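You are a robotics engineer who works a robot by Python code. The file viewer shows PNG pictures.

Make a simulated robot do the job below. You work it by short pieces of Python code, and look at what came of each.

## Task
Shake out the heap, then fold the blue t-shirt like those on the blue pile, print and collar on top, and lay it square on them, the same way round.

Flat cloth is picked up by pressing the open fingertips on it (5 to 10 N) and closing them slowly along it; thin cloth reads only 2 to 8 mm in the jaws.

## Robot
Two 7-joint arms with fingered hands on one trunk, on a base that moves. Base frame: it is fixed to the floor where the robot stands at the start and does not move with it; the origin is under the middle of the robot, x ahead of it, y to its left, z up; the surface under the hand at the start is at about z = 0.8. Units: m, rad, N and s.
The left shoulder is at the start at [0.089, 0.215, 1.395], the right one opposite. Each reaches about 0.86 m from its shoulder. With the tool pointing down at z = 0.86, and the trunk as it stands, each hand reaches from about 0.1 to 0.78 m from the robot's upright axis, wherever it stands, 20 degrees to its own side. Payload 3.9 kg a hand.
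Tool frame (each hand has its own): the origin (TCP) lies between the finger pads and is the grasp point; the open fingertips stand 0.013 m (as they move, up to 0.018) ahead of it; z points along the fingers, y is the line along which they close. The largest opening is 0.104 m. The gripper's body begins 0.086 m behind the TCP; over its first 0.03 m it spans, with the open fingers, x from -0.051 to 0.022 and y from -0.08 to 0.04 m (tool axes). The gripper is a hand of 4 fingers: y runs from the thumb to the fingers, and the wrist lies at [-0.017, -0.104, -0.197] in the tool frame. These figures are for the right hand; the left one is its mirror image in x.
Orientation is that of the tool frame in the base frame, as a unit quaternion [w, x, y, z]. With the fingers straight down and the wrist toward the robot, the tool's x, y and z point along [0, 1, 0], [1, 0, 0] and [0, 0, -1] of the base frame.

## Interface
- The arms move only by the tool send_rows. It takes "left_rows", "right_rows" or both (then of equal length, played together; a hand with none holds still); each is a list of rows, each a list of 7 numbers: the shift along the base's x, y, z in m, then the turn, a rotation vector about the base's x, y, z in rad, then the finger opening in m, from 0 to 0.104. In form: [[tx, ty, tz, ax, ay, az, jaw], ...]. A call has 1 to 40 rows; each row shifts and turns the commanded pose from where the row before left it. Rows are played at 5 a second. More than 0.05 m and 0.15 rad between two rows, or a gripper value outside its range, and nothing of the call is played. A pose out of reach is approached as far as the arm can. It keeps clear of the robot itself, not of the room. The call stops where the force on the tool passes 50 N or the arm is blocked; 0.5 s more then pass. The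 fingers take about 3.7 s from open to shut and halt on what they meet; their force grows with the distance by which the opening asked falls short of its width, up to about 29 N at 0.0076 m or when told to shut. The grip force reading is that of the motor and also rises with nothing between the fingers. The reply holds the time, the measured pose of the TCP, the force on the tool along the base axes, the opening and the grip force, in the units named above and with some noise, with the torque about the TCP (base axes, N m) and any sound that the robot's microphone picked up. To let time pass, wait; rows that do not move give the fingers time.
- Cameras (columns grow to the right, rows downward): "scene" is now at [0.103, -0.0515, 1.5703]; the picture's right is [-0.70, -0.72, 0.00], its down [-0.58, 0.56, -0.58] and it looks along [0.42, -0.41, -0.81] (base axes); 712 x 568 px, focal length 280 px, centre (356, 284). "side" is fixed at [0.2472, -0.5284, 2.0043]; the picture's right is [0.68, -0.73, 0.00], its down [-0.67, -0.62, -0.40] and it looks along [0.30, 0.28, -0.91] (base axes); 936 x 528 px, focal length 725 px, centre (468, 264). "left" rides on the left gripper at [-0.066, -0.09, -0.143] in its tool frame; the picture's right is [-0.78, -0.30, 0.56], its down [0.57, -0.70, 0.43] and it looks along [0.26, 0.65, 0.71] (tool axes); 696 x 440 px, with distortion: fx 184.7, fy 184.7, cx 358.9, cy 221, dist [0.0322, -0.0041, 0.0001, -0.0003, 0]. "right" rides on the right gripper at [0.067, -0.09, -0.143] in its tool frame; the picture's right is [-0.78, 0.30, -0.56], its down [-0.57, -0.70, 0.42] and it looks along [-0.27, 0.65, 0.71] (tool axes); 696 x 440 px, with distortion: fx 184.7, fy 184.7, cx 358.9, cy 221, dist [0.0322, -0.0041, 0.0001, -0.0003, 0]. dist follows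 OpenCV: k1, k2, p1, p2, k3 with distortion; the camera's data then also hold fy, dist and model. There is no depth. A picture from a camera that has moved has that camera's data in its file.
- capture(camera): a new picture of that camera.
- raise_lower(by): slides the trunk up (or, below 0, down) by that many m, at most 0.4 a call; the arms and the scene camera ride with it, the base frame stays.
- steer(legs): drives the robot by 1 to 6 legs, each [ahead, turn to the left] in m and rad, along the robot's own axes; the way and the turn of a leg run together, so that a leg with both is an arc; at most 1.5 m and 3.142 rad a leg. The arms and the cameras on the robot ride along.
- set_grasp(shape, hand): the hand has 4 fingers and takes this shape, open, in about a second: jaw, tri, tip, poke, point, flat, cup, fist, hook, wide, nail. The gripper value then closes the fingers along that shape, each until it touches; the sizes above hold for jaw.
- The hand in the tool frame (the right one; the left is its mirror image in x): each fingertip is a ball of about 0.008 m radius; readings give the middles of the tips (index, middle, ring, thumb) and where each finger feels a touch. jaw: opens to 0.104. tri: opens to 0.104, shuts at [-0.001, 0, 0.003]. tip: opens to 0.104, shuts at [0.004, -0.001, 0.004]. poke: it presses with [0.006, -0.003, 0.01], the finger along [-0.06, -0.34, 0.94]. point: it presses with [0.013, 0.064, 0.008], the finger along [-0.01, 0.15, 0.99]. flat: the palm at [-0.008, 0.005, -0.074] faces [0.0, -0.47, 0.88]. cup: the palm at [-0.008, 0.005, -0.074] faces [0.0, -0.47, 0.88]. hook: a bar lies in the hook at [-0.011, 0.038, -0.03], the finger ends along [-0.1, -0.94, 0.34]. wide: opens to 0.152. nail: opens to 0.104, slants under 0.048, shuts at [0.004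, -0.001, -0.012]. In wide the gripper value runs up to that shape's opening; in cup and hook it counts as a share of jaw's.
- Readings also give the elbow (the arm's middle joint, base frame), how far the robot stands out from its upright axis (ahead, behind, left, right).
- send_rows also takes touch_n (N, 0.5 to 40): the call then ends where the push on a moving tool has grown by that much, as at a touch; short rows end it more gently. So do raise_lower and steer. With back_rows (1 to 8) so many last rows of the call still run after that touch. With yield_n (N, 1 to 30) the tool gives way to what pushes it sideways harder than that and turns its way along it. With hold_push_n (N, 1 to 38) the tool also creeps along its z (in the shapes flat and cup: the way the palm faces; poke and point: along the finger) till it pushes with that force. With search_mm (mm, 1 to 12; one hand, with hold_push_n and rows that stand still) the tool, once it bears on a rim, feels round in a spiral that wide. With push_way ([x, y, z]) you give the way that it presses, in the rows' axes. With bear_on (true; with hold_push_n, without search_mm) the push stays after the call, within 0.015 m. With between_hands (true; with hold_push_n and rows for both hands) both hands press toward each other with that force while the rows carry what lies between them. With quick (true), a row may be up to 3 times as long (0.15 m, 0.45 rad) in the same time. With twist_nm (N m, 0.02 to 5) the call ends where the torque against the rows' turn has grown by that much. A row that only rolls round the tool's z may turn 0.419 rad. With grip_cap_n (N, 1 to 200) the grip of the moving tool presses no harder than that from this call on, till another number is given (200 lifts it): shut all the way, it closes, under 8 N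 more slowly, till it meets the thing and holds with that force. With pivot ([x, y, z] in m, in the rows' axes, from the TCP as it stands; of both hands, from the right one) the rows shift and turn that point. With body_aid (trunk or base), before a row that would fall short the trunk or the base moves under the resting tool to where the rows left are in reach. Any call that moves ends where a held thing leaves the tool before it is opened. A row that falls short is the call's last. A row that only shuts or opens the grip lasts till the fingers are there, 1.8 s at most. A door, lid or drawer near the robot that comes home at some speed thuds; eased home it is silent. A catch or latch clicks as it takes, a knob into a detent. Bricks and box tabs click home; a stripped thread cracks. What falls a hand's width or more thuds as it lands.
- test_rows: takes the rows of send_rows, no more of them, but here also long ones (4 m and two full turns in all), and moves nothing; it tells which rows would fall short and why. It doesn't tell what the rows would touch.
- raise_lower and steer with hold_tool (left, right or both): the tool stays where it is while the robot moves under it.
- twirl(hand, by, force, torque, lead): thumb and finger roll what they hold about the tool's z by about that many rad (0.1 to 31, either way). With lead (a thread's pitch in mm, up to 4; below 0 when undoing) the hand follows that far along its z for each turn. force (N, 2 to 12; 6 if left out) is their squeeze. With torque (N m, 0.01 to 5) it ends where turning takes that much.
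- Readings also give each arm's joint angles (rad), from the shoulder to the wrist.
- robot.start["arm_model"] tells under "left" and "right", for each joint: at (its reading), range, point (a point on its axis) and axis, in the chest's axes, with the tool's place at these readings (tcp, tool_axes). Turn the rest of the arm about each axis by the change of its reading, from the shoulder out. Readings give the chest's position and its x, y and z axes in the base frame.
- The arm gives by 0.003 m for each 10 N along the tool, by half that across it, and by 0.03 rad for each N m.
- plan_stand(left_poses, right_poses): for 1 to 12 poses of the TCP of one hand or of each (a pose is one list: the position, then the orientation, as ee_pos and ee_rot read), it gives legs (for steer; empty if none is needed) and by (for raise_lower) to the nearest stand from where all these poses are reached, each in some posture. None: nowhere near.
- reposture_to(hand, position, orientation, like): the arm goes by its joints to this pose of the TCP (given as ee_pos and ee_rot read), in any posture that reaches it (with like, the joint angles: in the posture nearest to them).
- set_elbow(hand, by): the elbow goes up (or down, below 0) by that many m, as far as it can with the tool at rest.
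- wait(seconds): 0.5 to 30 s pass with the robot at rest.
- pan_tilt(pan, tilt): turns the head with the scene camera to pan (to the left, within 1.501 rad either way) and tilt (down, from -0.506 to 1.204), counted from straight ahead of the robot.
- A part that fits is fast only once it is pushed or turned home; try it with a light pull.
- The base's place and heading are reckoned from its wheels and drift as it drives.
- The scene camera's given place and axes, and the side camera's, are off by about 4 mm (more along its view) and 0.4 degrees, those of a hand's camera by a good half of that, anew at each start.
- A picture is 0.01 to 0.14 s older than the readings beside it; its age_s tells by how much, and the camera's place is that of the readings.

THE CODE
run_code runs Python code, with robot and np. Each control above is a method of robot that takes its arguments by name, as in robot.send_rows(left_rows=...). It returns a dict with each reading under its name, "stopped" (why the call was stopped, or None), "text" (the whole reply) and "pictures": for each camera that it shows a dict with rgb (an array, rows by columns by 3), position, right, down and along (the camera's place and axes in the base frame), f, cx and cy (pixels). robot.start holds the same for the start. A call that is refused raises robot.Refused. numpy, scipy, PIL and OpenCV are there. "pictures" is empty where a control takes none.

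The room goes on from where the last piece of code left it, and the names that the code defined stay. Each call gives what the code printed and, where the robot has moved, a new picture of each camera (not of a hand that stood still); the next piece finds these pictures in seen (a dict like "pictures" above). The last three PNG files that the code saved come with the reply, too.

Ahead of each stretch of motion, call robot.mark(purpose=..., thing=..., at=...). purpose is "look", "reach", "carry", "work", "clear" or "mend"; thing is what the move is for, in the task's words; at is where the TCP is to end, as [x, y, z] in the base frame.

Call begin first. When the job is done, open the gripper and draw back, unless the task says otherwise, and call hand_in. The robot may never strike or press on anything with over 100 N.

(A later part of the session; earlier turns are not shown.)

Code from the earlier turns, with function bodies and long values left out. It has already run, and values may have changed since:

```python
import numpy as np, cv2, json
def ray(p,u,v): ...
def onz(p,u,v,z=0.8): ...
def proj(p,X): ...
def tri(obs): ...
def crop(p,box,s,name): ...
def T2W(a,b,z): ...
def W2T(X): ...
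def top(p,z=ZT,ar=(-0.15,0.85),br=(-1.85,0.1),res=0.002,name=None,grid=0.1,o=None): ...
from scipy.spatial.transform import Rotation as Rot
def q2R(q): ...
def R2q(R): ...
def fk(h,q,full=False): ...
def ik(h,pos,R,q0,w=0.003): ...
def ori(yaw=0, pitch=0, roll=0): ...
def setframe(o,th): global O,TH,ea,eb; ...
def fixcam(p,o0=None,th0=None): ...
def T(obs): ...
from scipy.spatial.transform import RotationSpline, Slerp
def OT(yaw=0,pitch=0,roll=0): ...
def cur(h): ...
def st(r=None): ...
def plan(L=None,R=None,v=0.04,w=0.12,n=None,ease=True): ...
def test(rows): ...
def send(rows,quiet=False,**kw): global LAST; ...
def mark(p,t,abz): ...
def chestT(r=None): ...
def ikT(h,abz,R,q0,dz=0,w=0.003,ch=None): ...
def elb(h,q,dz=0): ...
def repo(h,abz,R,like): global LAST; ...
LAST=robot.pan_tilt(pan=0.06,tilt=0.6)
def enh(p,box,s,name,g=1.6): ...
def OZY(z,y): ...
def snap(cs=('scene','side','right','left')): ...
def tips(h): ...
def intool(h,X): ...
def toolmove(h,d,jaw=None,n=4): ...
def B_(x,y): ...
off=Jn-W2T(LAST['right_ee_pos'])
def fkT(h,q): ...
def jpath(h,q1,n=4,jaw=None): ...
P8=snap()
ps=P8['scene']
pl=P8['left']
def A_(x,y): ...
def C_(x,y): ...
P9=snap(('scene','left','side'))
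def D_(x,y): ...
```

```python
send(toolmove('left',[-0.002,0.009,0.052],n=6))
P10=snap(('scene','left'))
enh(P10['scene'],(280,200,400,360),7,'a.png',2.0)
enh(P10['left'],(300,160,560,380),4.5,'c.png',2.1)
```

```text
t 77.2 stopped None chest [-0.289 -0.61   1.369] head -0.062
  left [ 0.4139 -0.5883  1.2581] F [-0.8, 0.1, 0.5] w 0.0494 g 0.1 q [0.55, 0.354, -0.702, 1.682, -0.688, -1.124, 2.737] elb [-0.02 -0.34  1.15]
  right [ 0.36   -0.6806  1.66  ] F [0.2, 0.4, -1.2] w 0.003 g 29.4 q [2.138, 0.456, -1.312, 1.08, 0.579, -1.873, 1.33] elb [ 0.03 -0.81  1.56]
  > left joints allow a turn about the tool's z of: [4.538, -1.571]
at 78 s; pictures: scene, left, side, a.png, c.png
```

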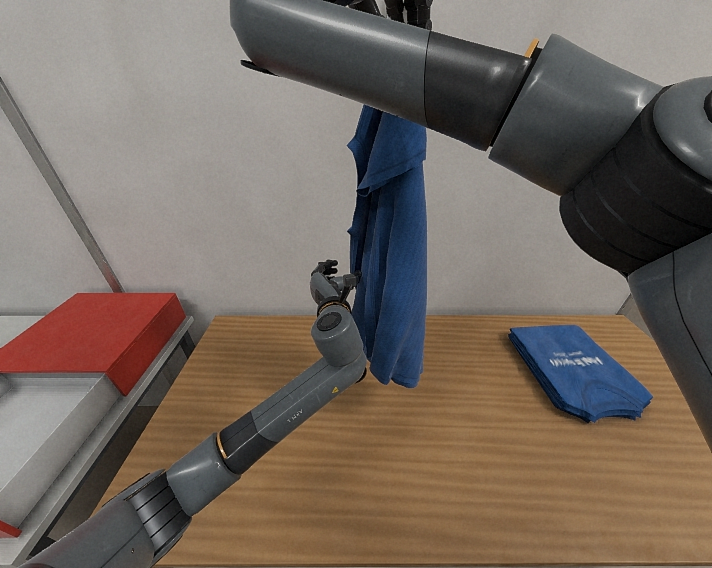

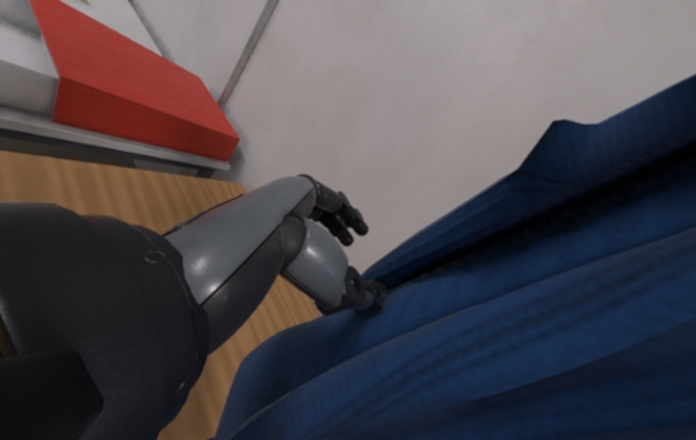

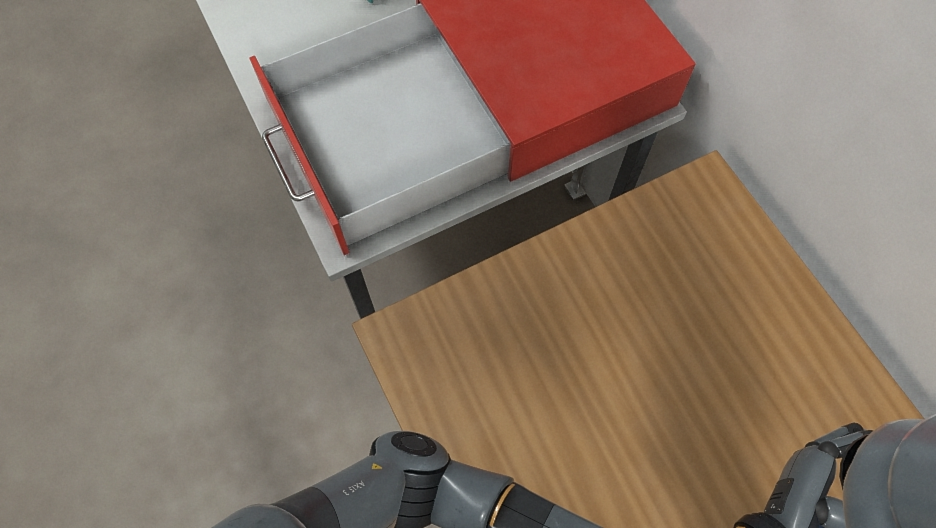

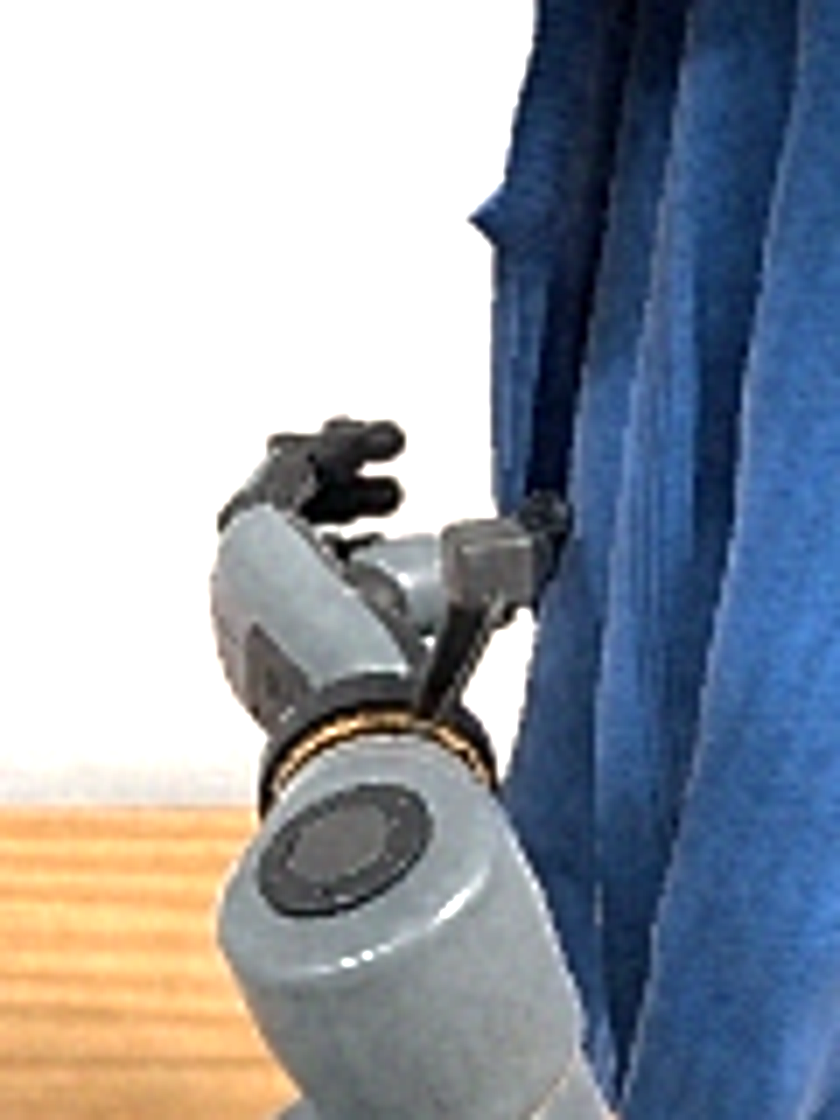

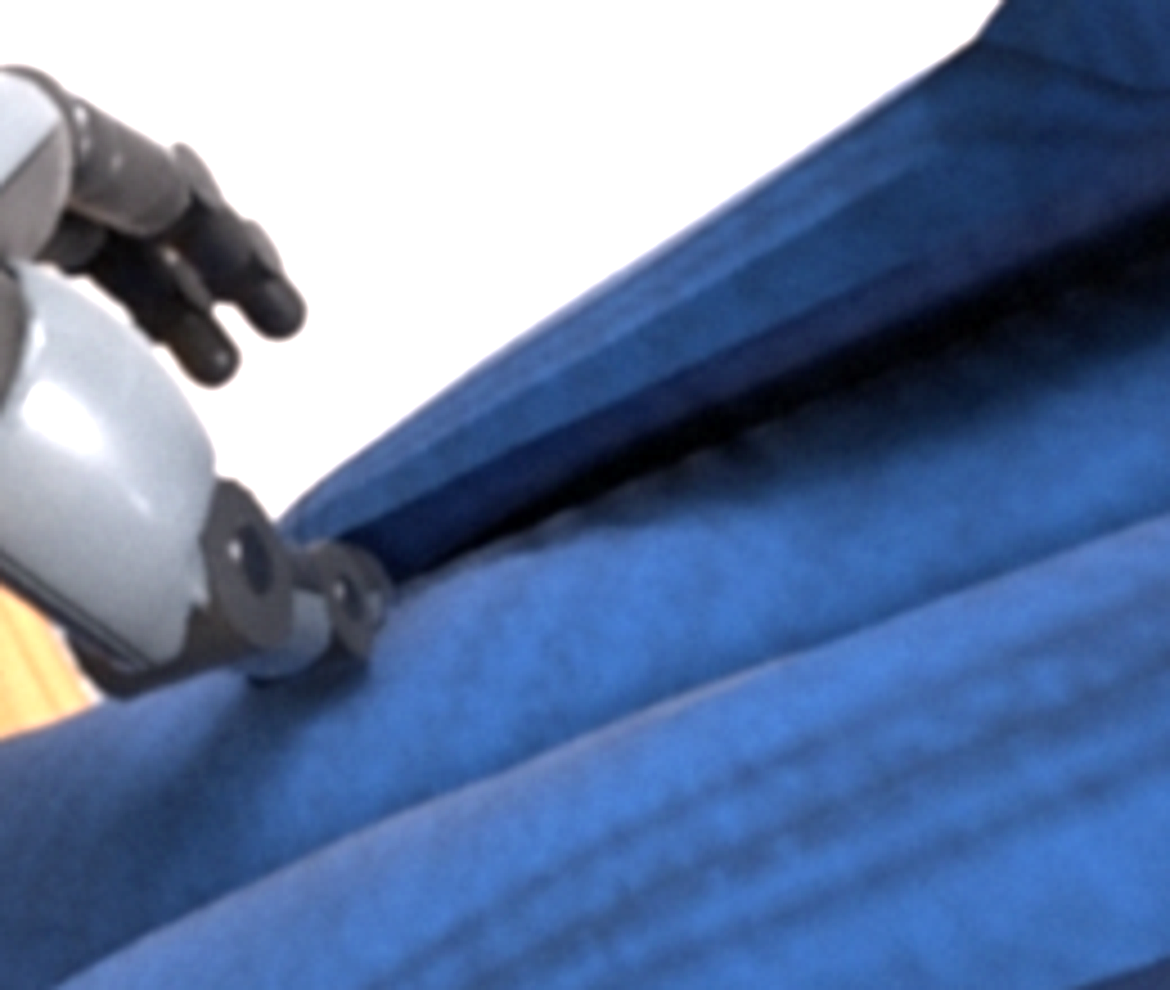

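```python
P11=snap(('scene','left'))
enh(P11['scene'],(320,210,380,300),14,'a.png',2.4)
enh(P11['left'],(330,220,430,310),11,'c.png',2.6)
ps=P10['scene'];pl=P10['left']
def A_(x,y): return (ps,280+x/7-0.5+1,200+y/7-0.5-2)
def D_(x,y): return (pl,300+x/4.5-0.5,160+y/4.5-0.5)
N_,e=tri([A_(470,220),(pl,555,121)]);print(np.round(W2T(N_),3),intool('left',N_),e)
X,e=tri([A_(495,247),D_(978,42)]);print(np.round(W2T(X),3),intool('left',X),e)
o,d=ray(*D_(315,490))
for s in np.arange(0.15,0.23,0.01):
    X=o+d*s;print(round(s,2),intool('left',X),round(np.linalg.norm(X-N_),3),round(np.linalg.norm(X-cur('right')[0]),3),((proj(ps,X)[0]-[281,198]+0.5)*7).round())
```

```text
[ 0.342 -0.597  1.388] [-0.122  -0.0439 -0.0734] [array([0.4, 0. ]), array([-1.7, -1.4])]
[ 0.354 -0.603  1.375] [-0.1107 -0.0434 -0.0586] [array([0.3, 0. ]), array([-1., -1.])]
0.15 [-0.0142 -0.0255 -0.019 ] 0.122 0.394 [497. 498.]
0.16 [-0.0107 -0.0211 -0.0107] 0.13 0.399 [498. 495.]
0.17 [-0.0071 -0.0168 -0.0025] 0.138 0.405 [498. 493.]
0.18 [-0.0035 -0.0124  0.0058] 0.146 0.41 [499. 491.]
0.19 [ 0.     -0.008   0.0141] 0.154 0.416 [500. 489.]
0.2 [ 0.0036 -0.0036  0.0223] 0.163 0.422 [501. 487.]
0.21 [0.0072 0.0007 0.0306] 0.172 0.428 [502. 485.]
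0.22 [0.0107 0.0051 0.0388] 0.181 0.434 [502. 484.]
0.23 [0.0143 0.0095 0.0471] 0.19 0.44 [503. 482.]
at 80 s; pictures: a.png, c.png
```

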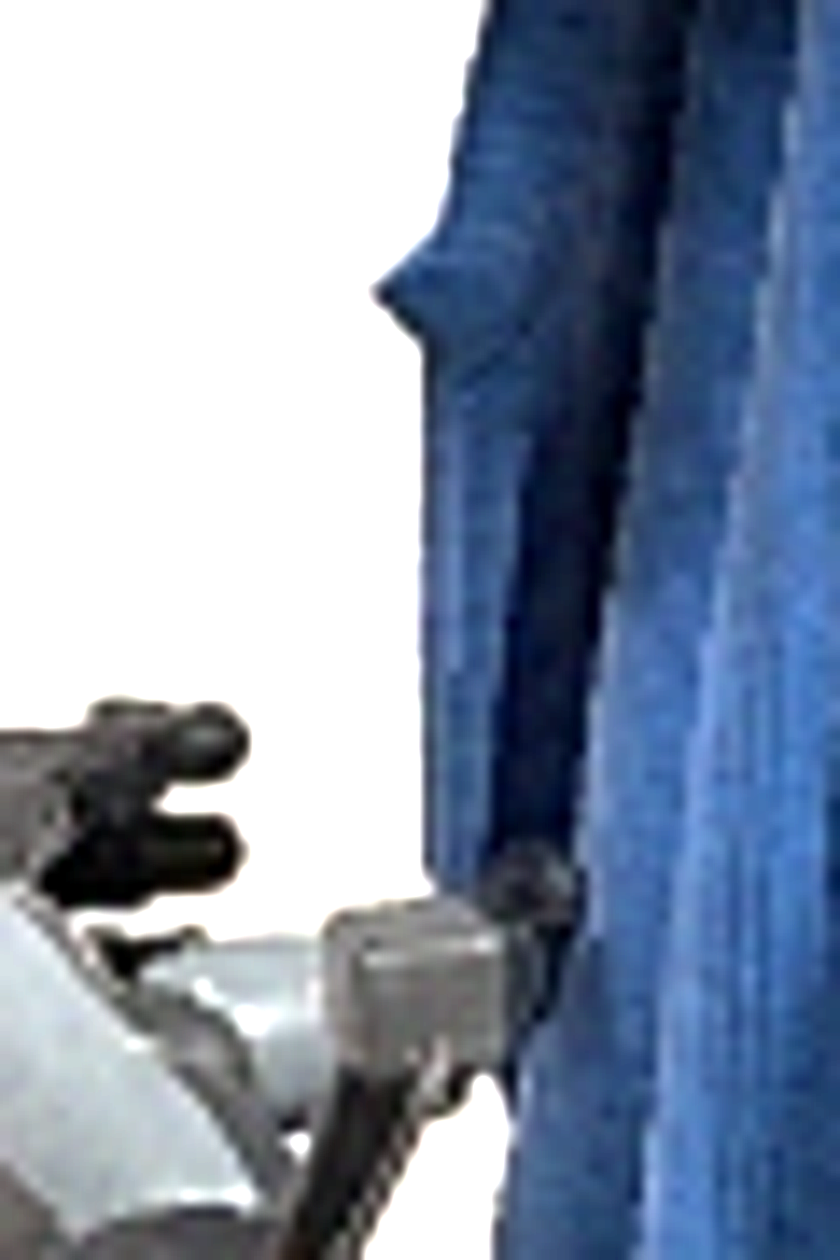

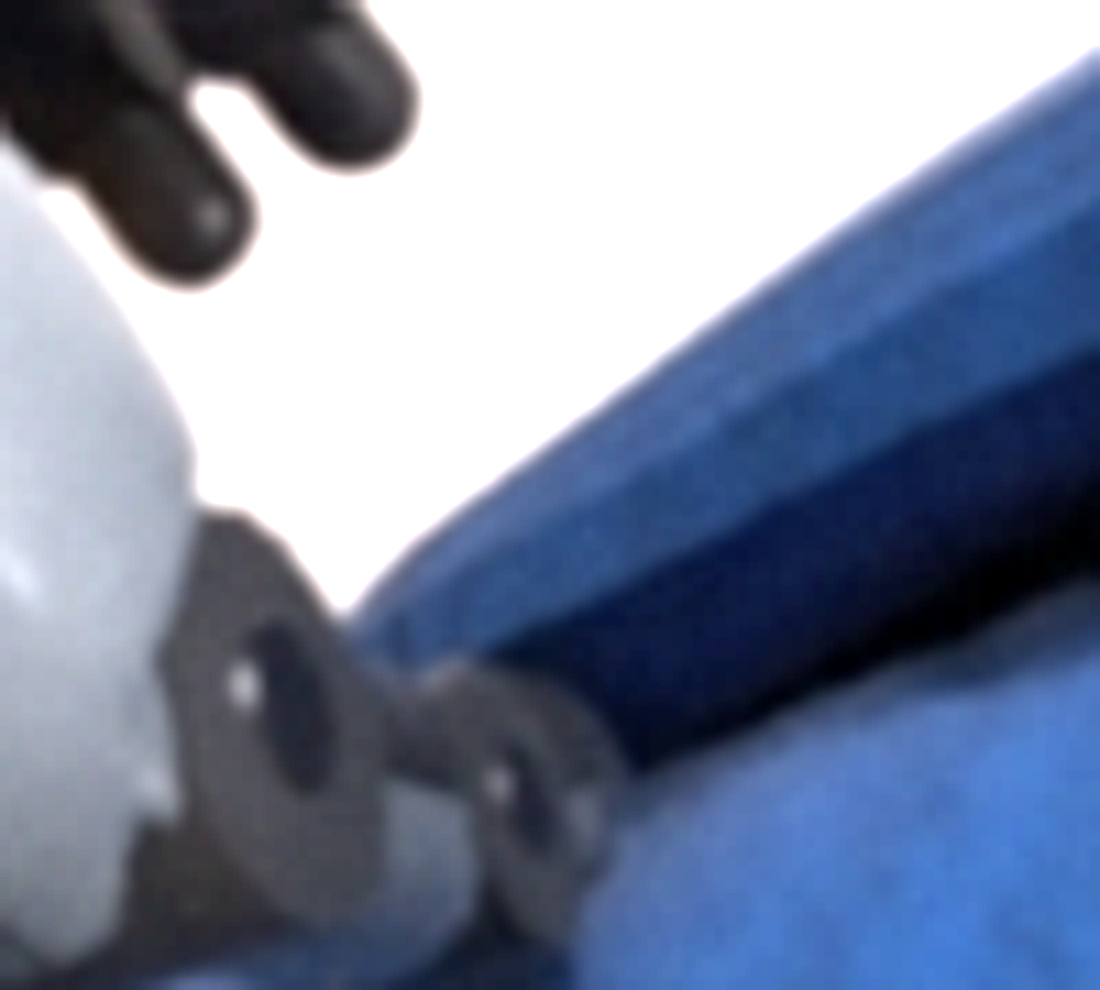

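```python
send(toolmove('left',[-0.006,0.008,0.04],jaw=0.044,n=5))
P11=snap(('scene','left'))
enh(P11['scene'],(320,200,400,300),11,'a.png',2.4)
enh(P11['left'],(320,200,450,320),9,'c.png',2.6)
```

```text
t 81.2 stopped None chest [-0.29  -0.61   1.369] head -0.062
  left [ 0.4524 -0.6021  1.2596] F [-0.6, 0.2, 0.3] w 0.0435 g 0.0 q [0.649, 0.298, -0.688, 1.506, -0.681, -1.065, 2.768] elb [ 0.   -0.36  1.16]
  right [ 0.3598 -0.6804  1.6601] F [-0.2, 0.3, -1.2] w 0.003 g 29.3 q [2.138, 0.456, -1.312, 1.08, 0.579, -1.873, 1.33] elb [ 0.03 -0.81  1.56]
  > left joints allow a turn about the tool's z of: [4.538, -1.571]
at 82 s; pictures: scene, left, side, a.png, c.png
```

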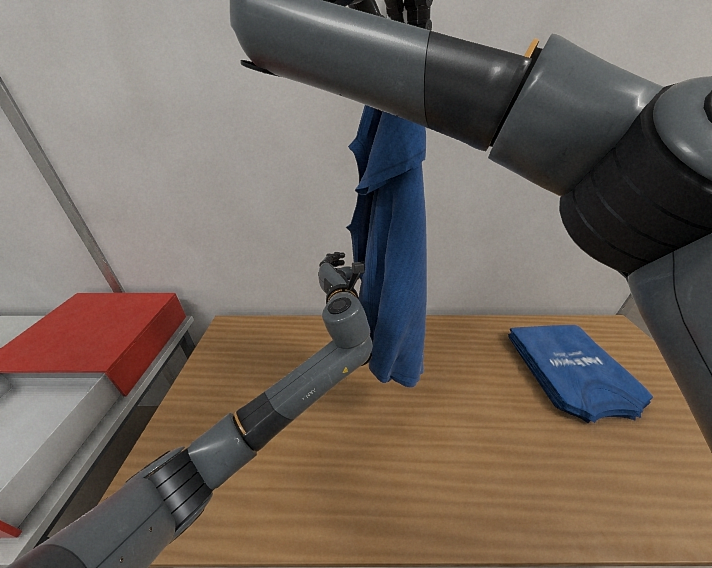

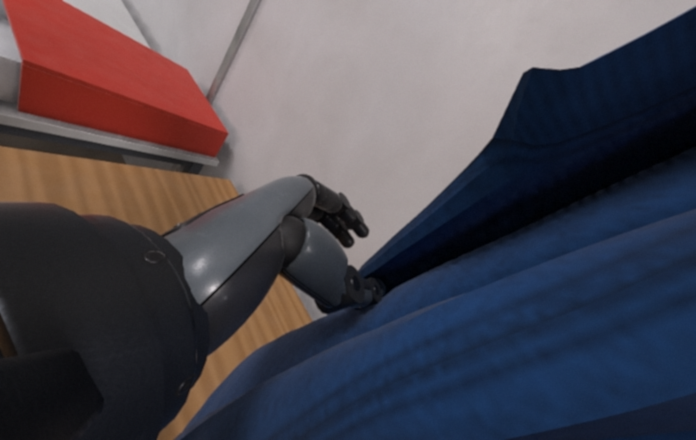

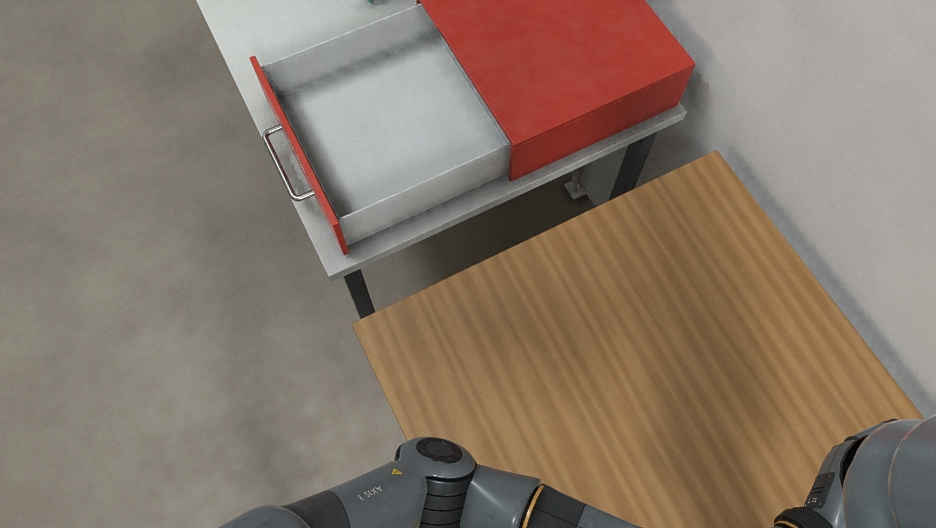

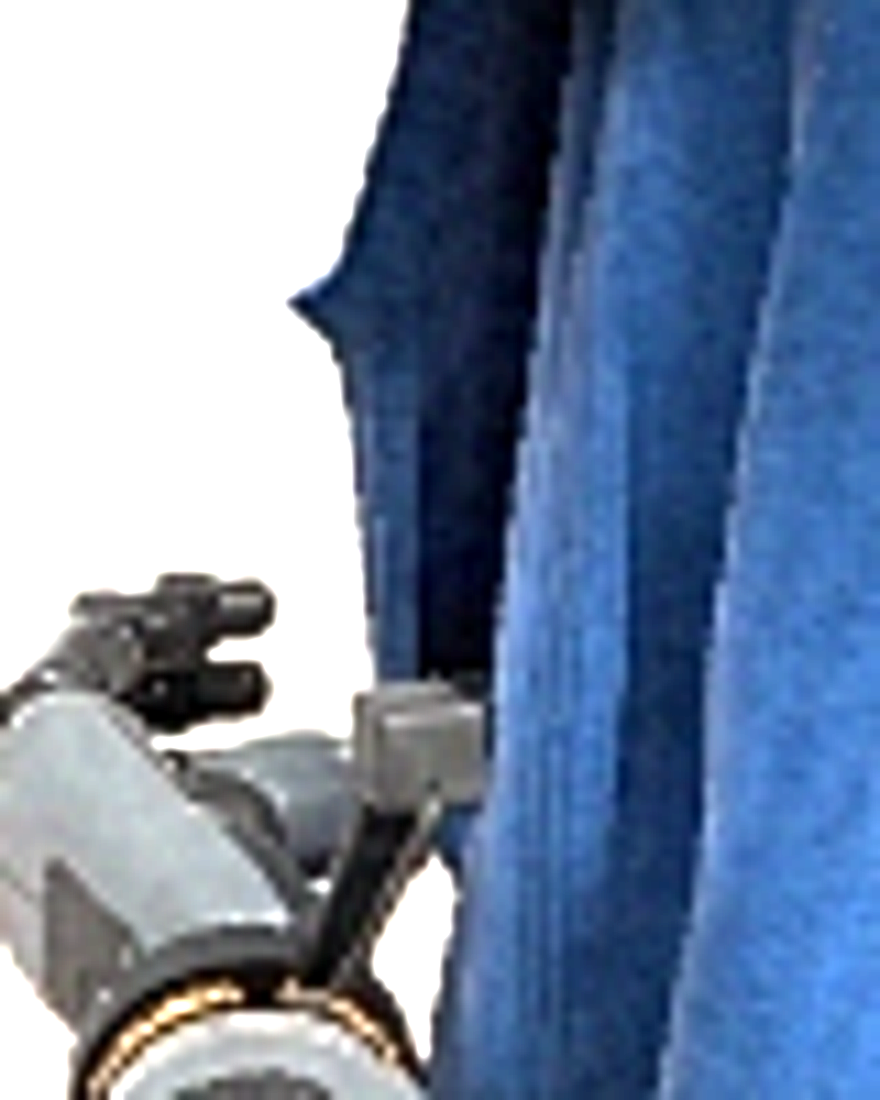

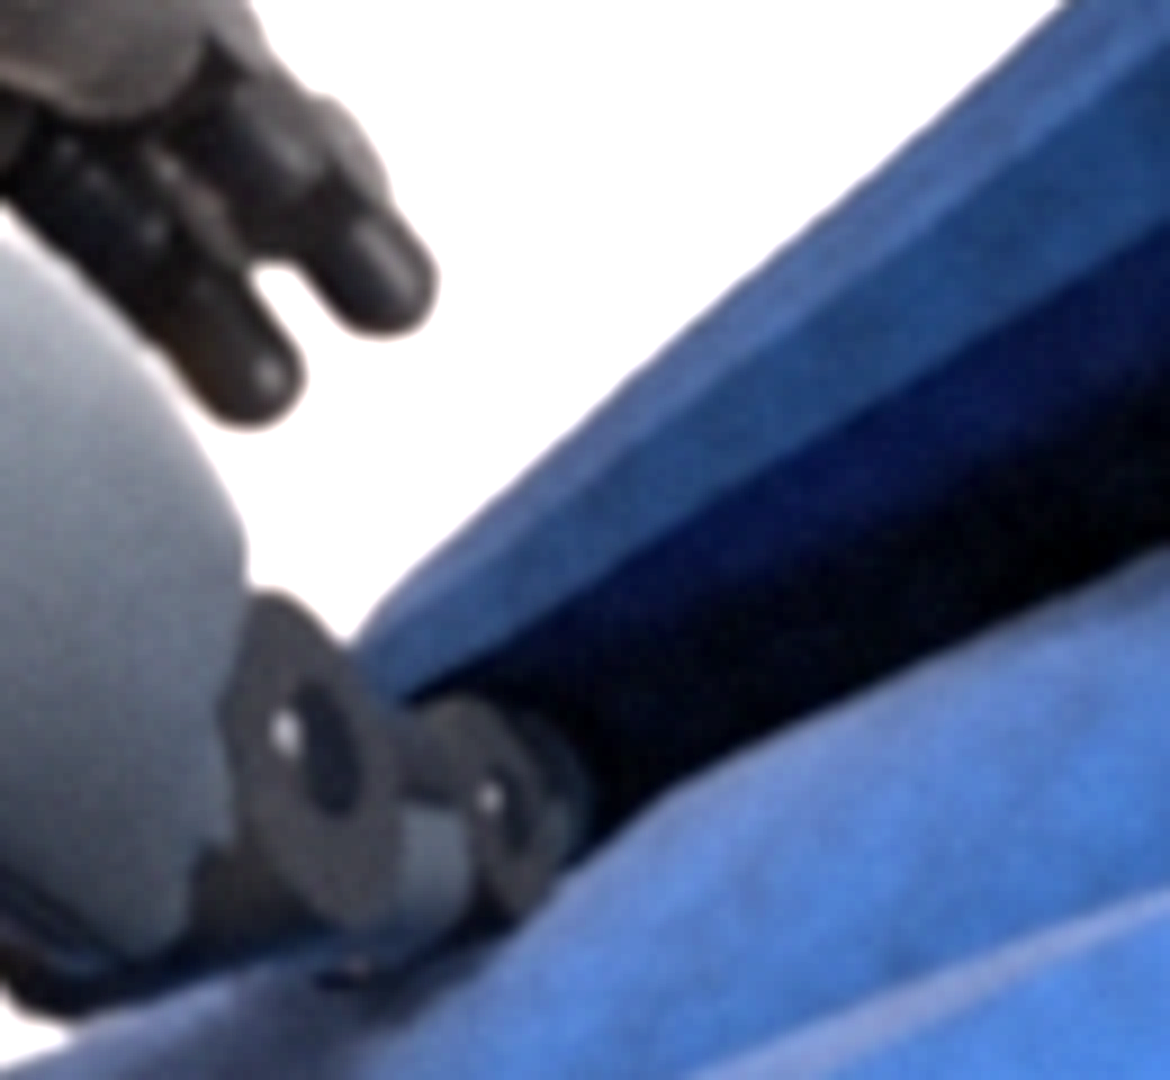

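```python
ps=P11['scene'];pl=P11['left']
def A_(x,y): return (ps,320+x/11-0.5+1,200+y/11-0.5-2)
def D_(x,y): return (pl,320+x/9-0.5,200+y/9-0.5)
N_,e=tri([A_(292,302),(pl,531,68)]);print(np.round(W2T(N_),3),intool('left',N_),e)
o,d=ray(*D_(380,610))
for s in np.arange(0.14,0.21,0.01):
    X=o+d*s;print(round(s,2),intool('left',X),round(np.linalg.norm(X-N_),3),round(np.linalg.norm(X-cur('right')[0]),3),((proj(ps,X)[0]-[321,198]+0.5)*11).round())
print(LAST['left_fingertips'])
```

```text
[ 0.365 -0.595  1.387] [-0.1164 -0.0382 -0.0944] [array([ 0.4, -0.1]), array([-2.2, -1.1])]
0.14 [-0.0134 -0.0273 -0.0302] 0.122 0.393 [389. 705.]
0.15 [-0.0095 -0.0228 -0.0221] 0.13 0.399 [389. 704.]
0.16 [-0.0057 -0.0182 -0.0141] 0.138 0.406 [388. 703.]
0.17 [-0.0018 -0.0137 -0.006 ] 0.147 0.412 [387. 703.]
0.18 [ 0.002  -0.0091  0.002 ] 0.155 0.418 [387. 702.]
0.19 [ 0.0058 -0.0046  0.01  ] 0.164 0.425 [386. 701.]
0.2 [ 0.0097 -0.      0.0181] 0.173 0.432 [385. 701.]
[[-0.0092, 0.0292, 0.0038], [0.0116, 0.0301, 0.0042], [0.0323, 0.0301, 0.001], [0.0004, -0.0309, 0.0032]]
at 82 s; pictures: none, as the robot has not moved
```

```python
rw=toolmove('left',[-0.013,-0.005,0.012],jaw=0.02,n=4);rw['left_rows']+=[[0,0,0,0,0,0,0.0]]*2
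send(rw)
P12=snap(('scene','left'))
enh(P12['scene'],(320,200,400,300),11,'a.png',2.4)
enh(P12['left'],(320,200,450,320),9,'c.png',2.6)
print(LAST['left_fingertips'])
```

```text
t 86.1 stopped None chest [-0.289 -0.61   1.369] head -0.062
  left [ 0.4619 -0.6132  1.2704] F [-0.9, 0.1, 0.6] w 0.0 g 28.7 q [0.696, 0.269, -0.681, 1.459, -0.668, -1.068, 2.758] elb [ 0.01 -0.37  1.17]
  right [ 0.36   -0.6806  1.66  ] F [0.0, 0.0, -1.3] w 0.003 g 29.3 q [2.138, 0.456, -1.312, 1.08, 0.579, -1.873, 1.33] elb [ 0.03 -0.81  1.56]
  > left_mean force: [-0.82, 0.12, 0.54]
  > right_mean force: [0.04, 0.08, -1.24]
  > left joints allow a turn about the tool's z of: [4.538, -1.571]
[[-0.0071, 0.0035, 0.004], [0.012, 0.0032, 0.0054], [0.0289, -0.0004, -0.0003], [-0.001, -0.0095, 0.0047]]
at 87 s; pictures: scene, left, side, a.png, c.png
```

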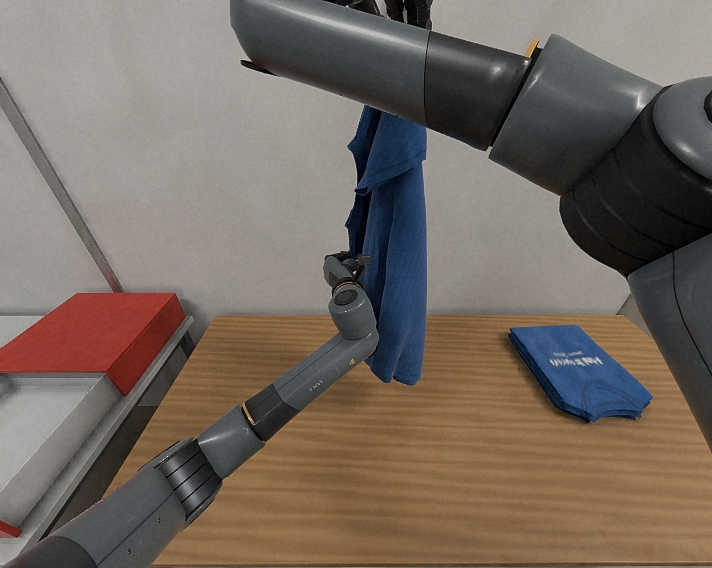

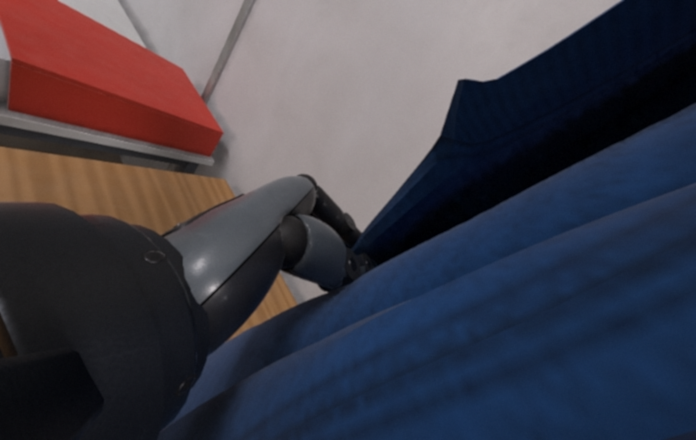

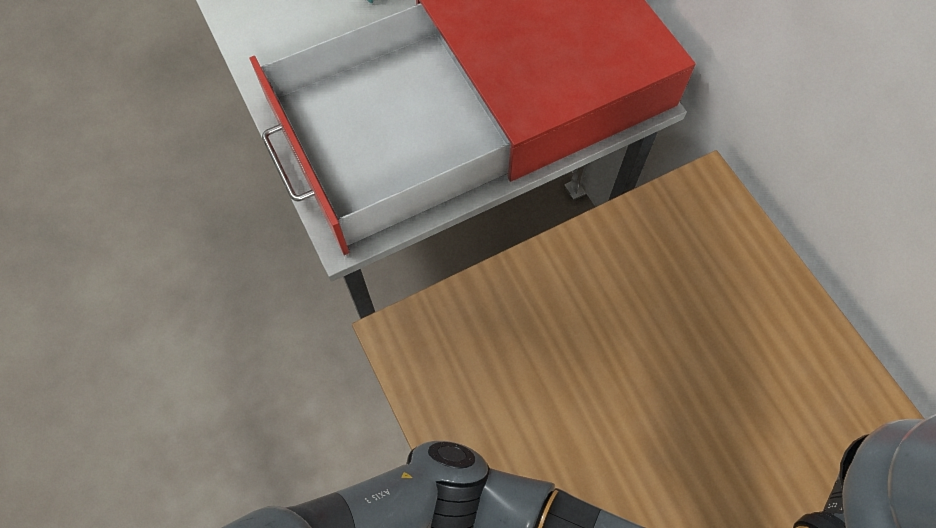

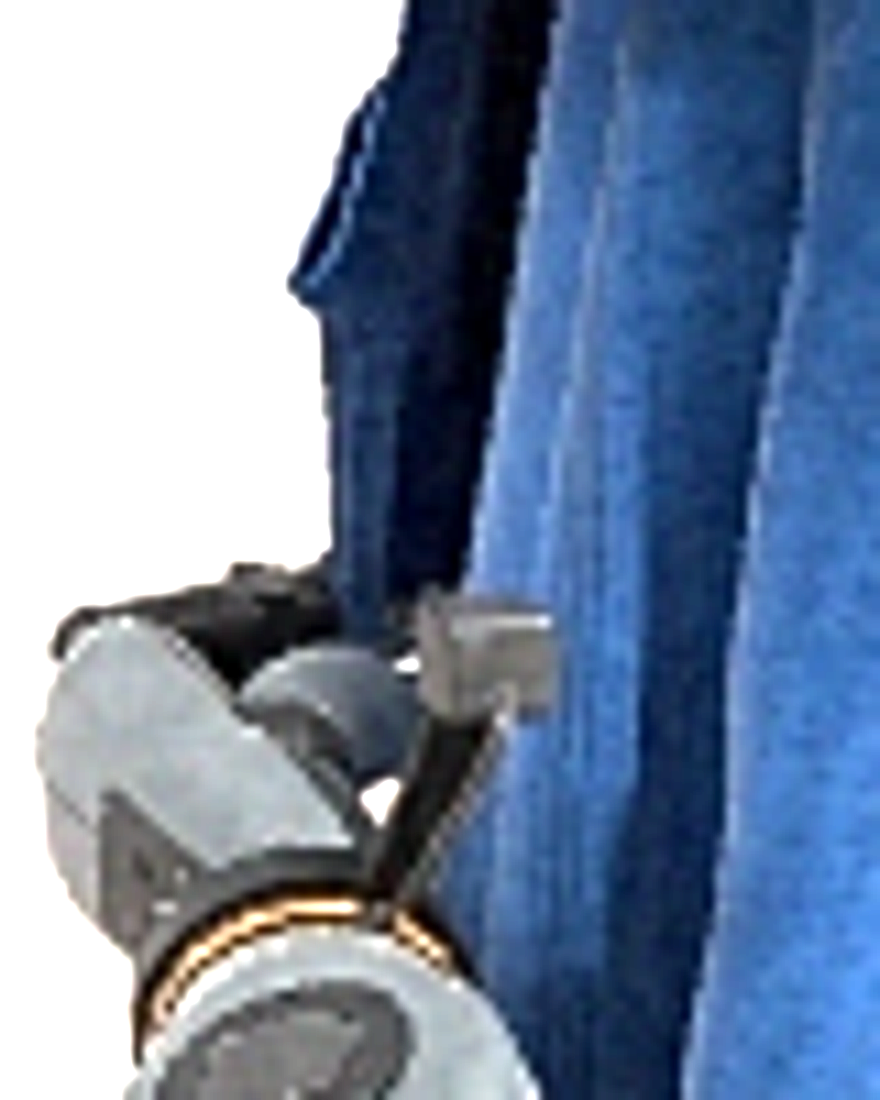

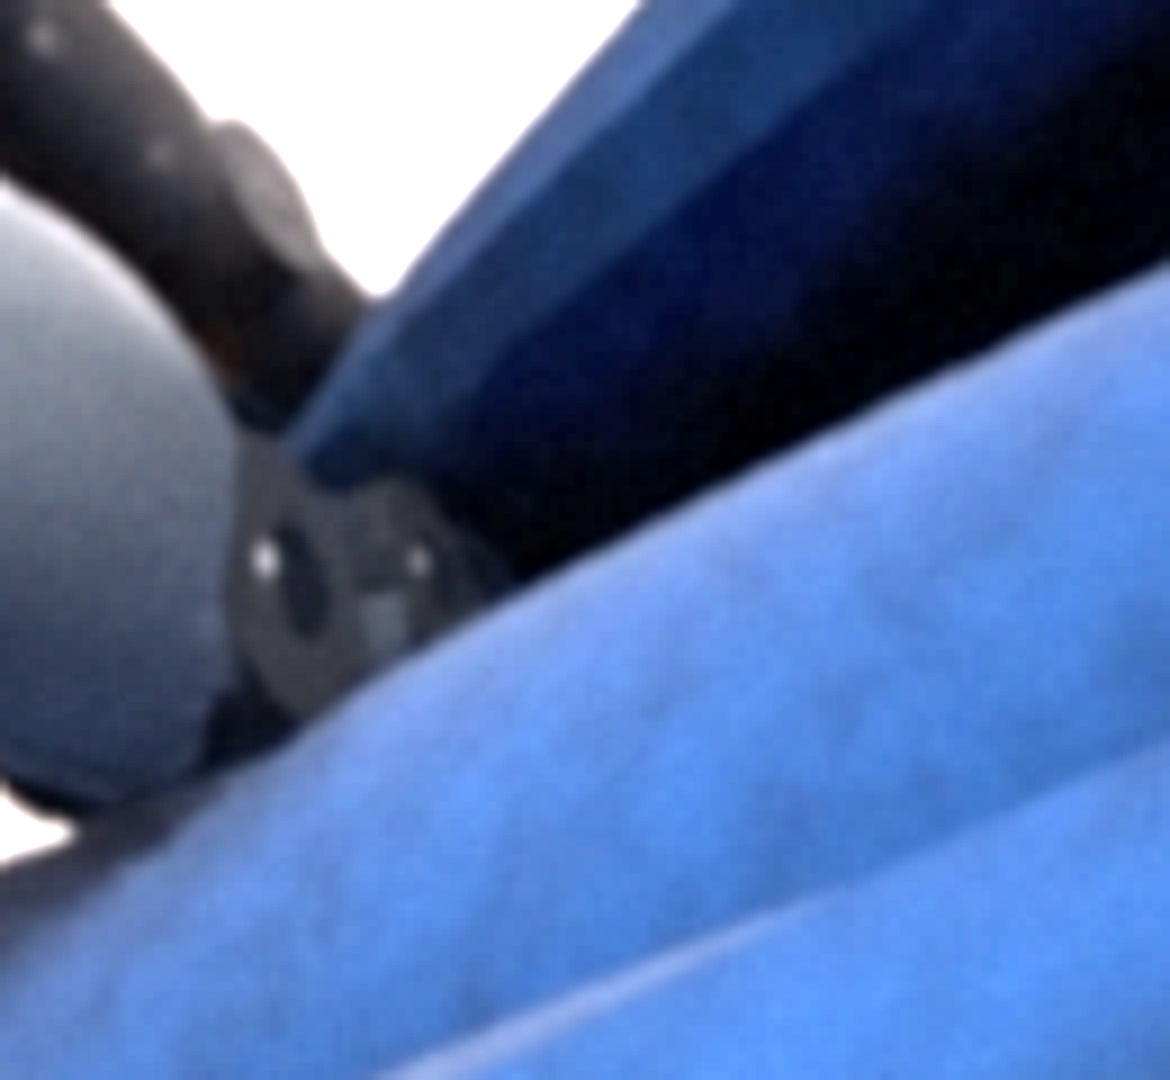

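```python
RLh=OT(0,0.75,-0.25);RRh=OT(0,0.75,0.3)
pLh=(0.36,-0.445,1.56);pRh=(0.36,-0.835,1.56)
qL1,e,er=ikT('left',pLh,RLh,[1.2,0.6,-0.5,1.8,0.3,-1.2,0.8]);print(np.round(qL1,2),e,er,elb('left',qL1))
qR1,e,er=ikT('right',pRh,RRh,[1.2,0.6,-0.5,1.8,0.3,-1.2,0.8]);print(np.round(qR1,2),e,er,elb('right',qR1))
sl=Slerp([0,1],Rot.concatenate([cur('left')[1],RLh]));sr=Slerp([0,1],Rot.concatenate([cur('right')[1],RRh]))
wl=[((0.435,-0.565,1.295),sl(0.1),0),((0.40,-0.49,1.39),sl(0.5),0),(pLh,RLh,0)]
wr=[((0.36,-0.69,1.655),sr(0.1),0),((0.36,-0.76,1.63),sr(0.5),0),(pRh,RRh,0)]
for a,b in zip(wl,wr): print(np.linalg.norm(np.array(a[0])-b[0]))
rows=plan(L=wl,R=wr,v=0.03,w=0.1);t=test(rows)
```

```text
[ 1.03  0.78 -0.11  1.99  0.56 -1.43  0.72] 2.4299756719683018e-05 5.1798855320426255e-05 [ 0.06 -0.25  1.31]
[ 1.04  0.76 -0.09  1.89  0.7  -1.3   0.63] 2.3365842264906147e-05 8.461123915141576e-05 [ 0.02 -1.    1.32]
0.38839412971876913
0.363455636907725
0.38999999999999996
test 17 every row is in reach
left fingertips at the last pose, as now bent (base frame): [[0.624, -0.629, 1.562], [0.632, -0.614, 1.557], [0.636, -0.595, 1.556], [0.617, -0.62, 1.551]]
right fingertips at the last pose, as now bent (base frame): [[0.508, -0.984, 1.567], [0.504, -1.002, 1.562], [0.496, -1.019, 1.557], [0.496, -0.989, 1.56]]
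at 87 s; pictures: scene, side
```

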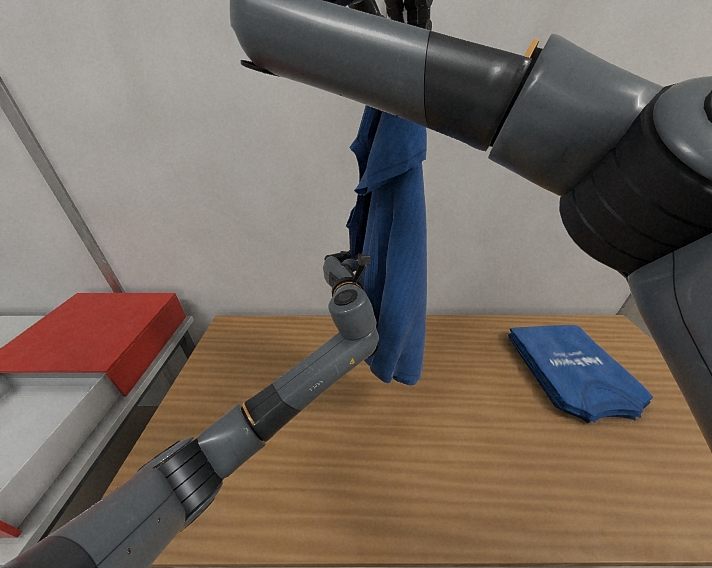

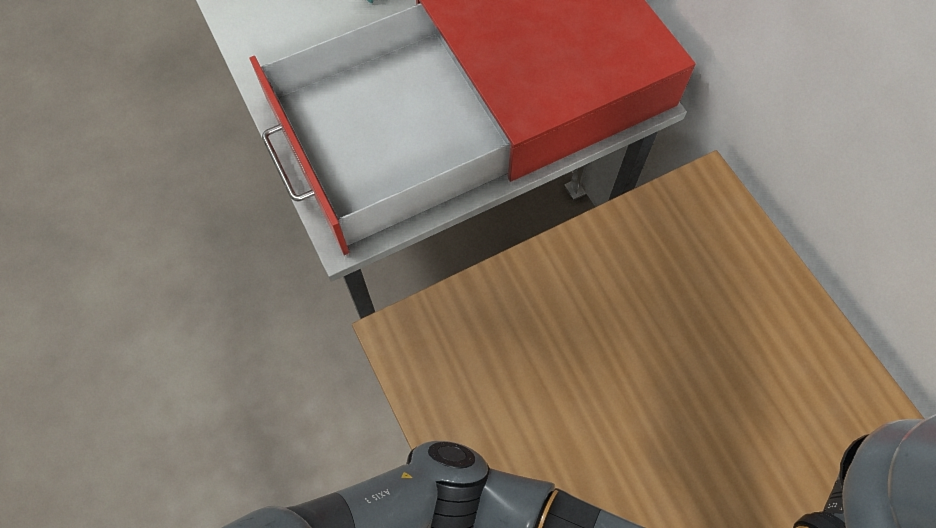

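```python
pLh=(0.36,-0.452,1.56);pRh=(0.36,-0.828,1.56)
wl[-1]=(pLh,RLh,0);wr[-1]=(pRh,RRh,0)
mark('work','shake out the blue t-shirt: spread it by the shoulders',pLh)
send(plan(L=wl,R=wr,v=0.028,w=0.09))
P13=snap()
enh(P13['scene'],(160,60,560,460),2.7,'a.png',1.7)
enh(P13['left'],(300,180,450,320),7,'b.png',2.0)
enh(P13['right'],(280,180,430,320),7,'c.png',2.0)
```

```text
t 91.2 stopped None chest [-0.29  -0.61   1.371] head -0.062
  left [ 0.3602 -0.4519  1.5603] F [-0.3, 0.2, -0.7] w 0.0 g 29.0 q [1.141, 1.302, -0.473, 2.033, 0.815, -1.101, 1.089] elb [-0.01 -0.17  1.41]
  right [ 0.3598 -0.8279  1.5605] F [0.6, 0.4, -0.8] w 0.003 g 28.7 q [1.36, 1.442, -0.796, 1.953, 0.988, -0.787, 1.105] elb [-0.09 -1.09  1.45]
  > left joints allow a turn about the tool's z of: [3.665, -2.094]
  > right joints allow a turn about the tool's z of: [2.443, -2.443]
at 92 s; pictures: scene, right, left, side, a.png, b.png, c.png
```

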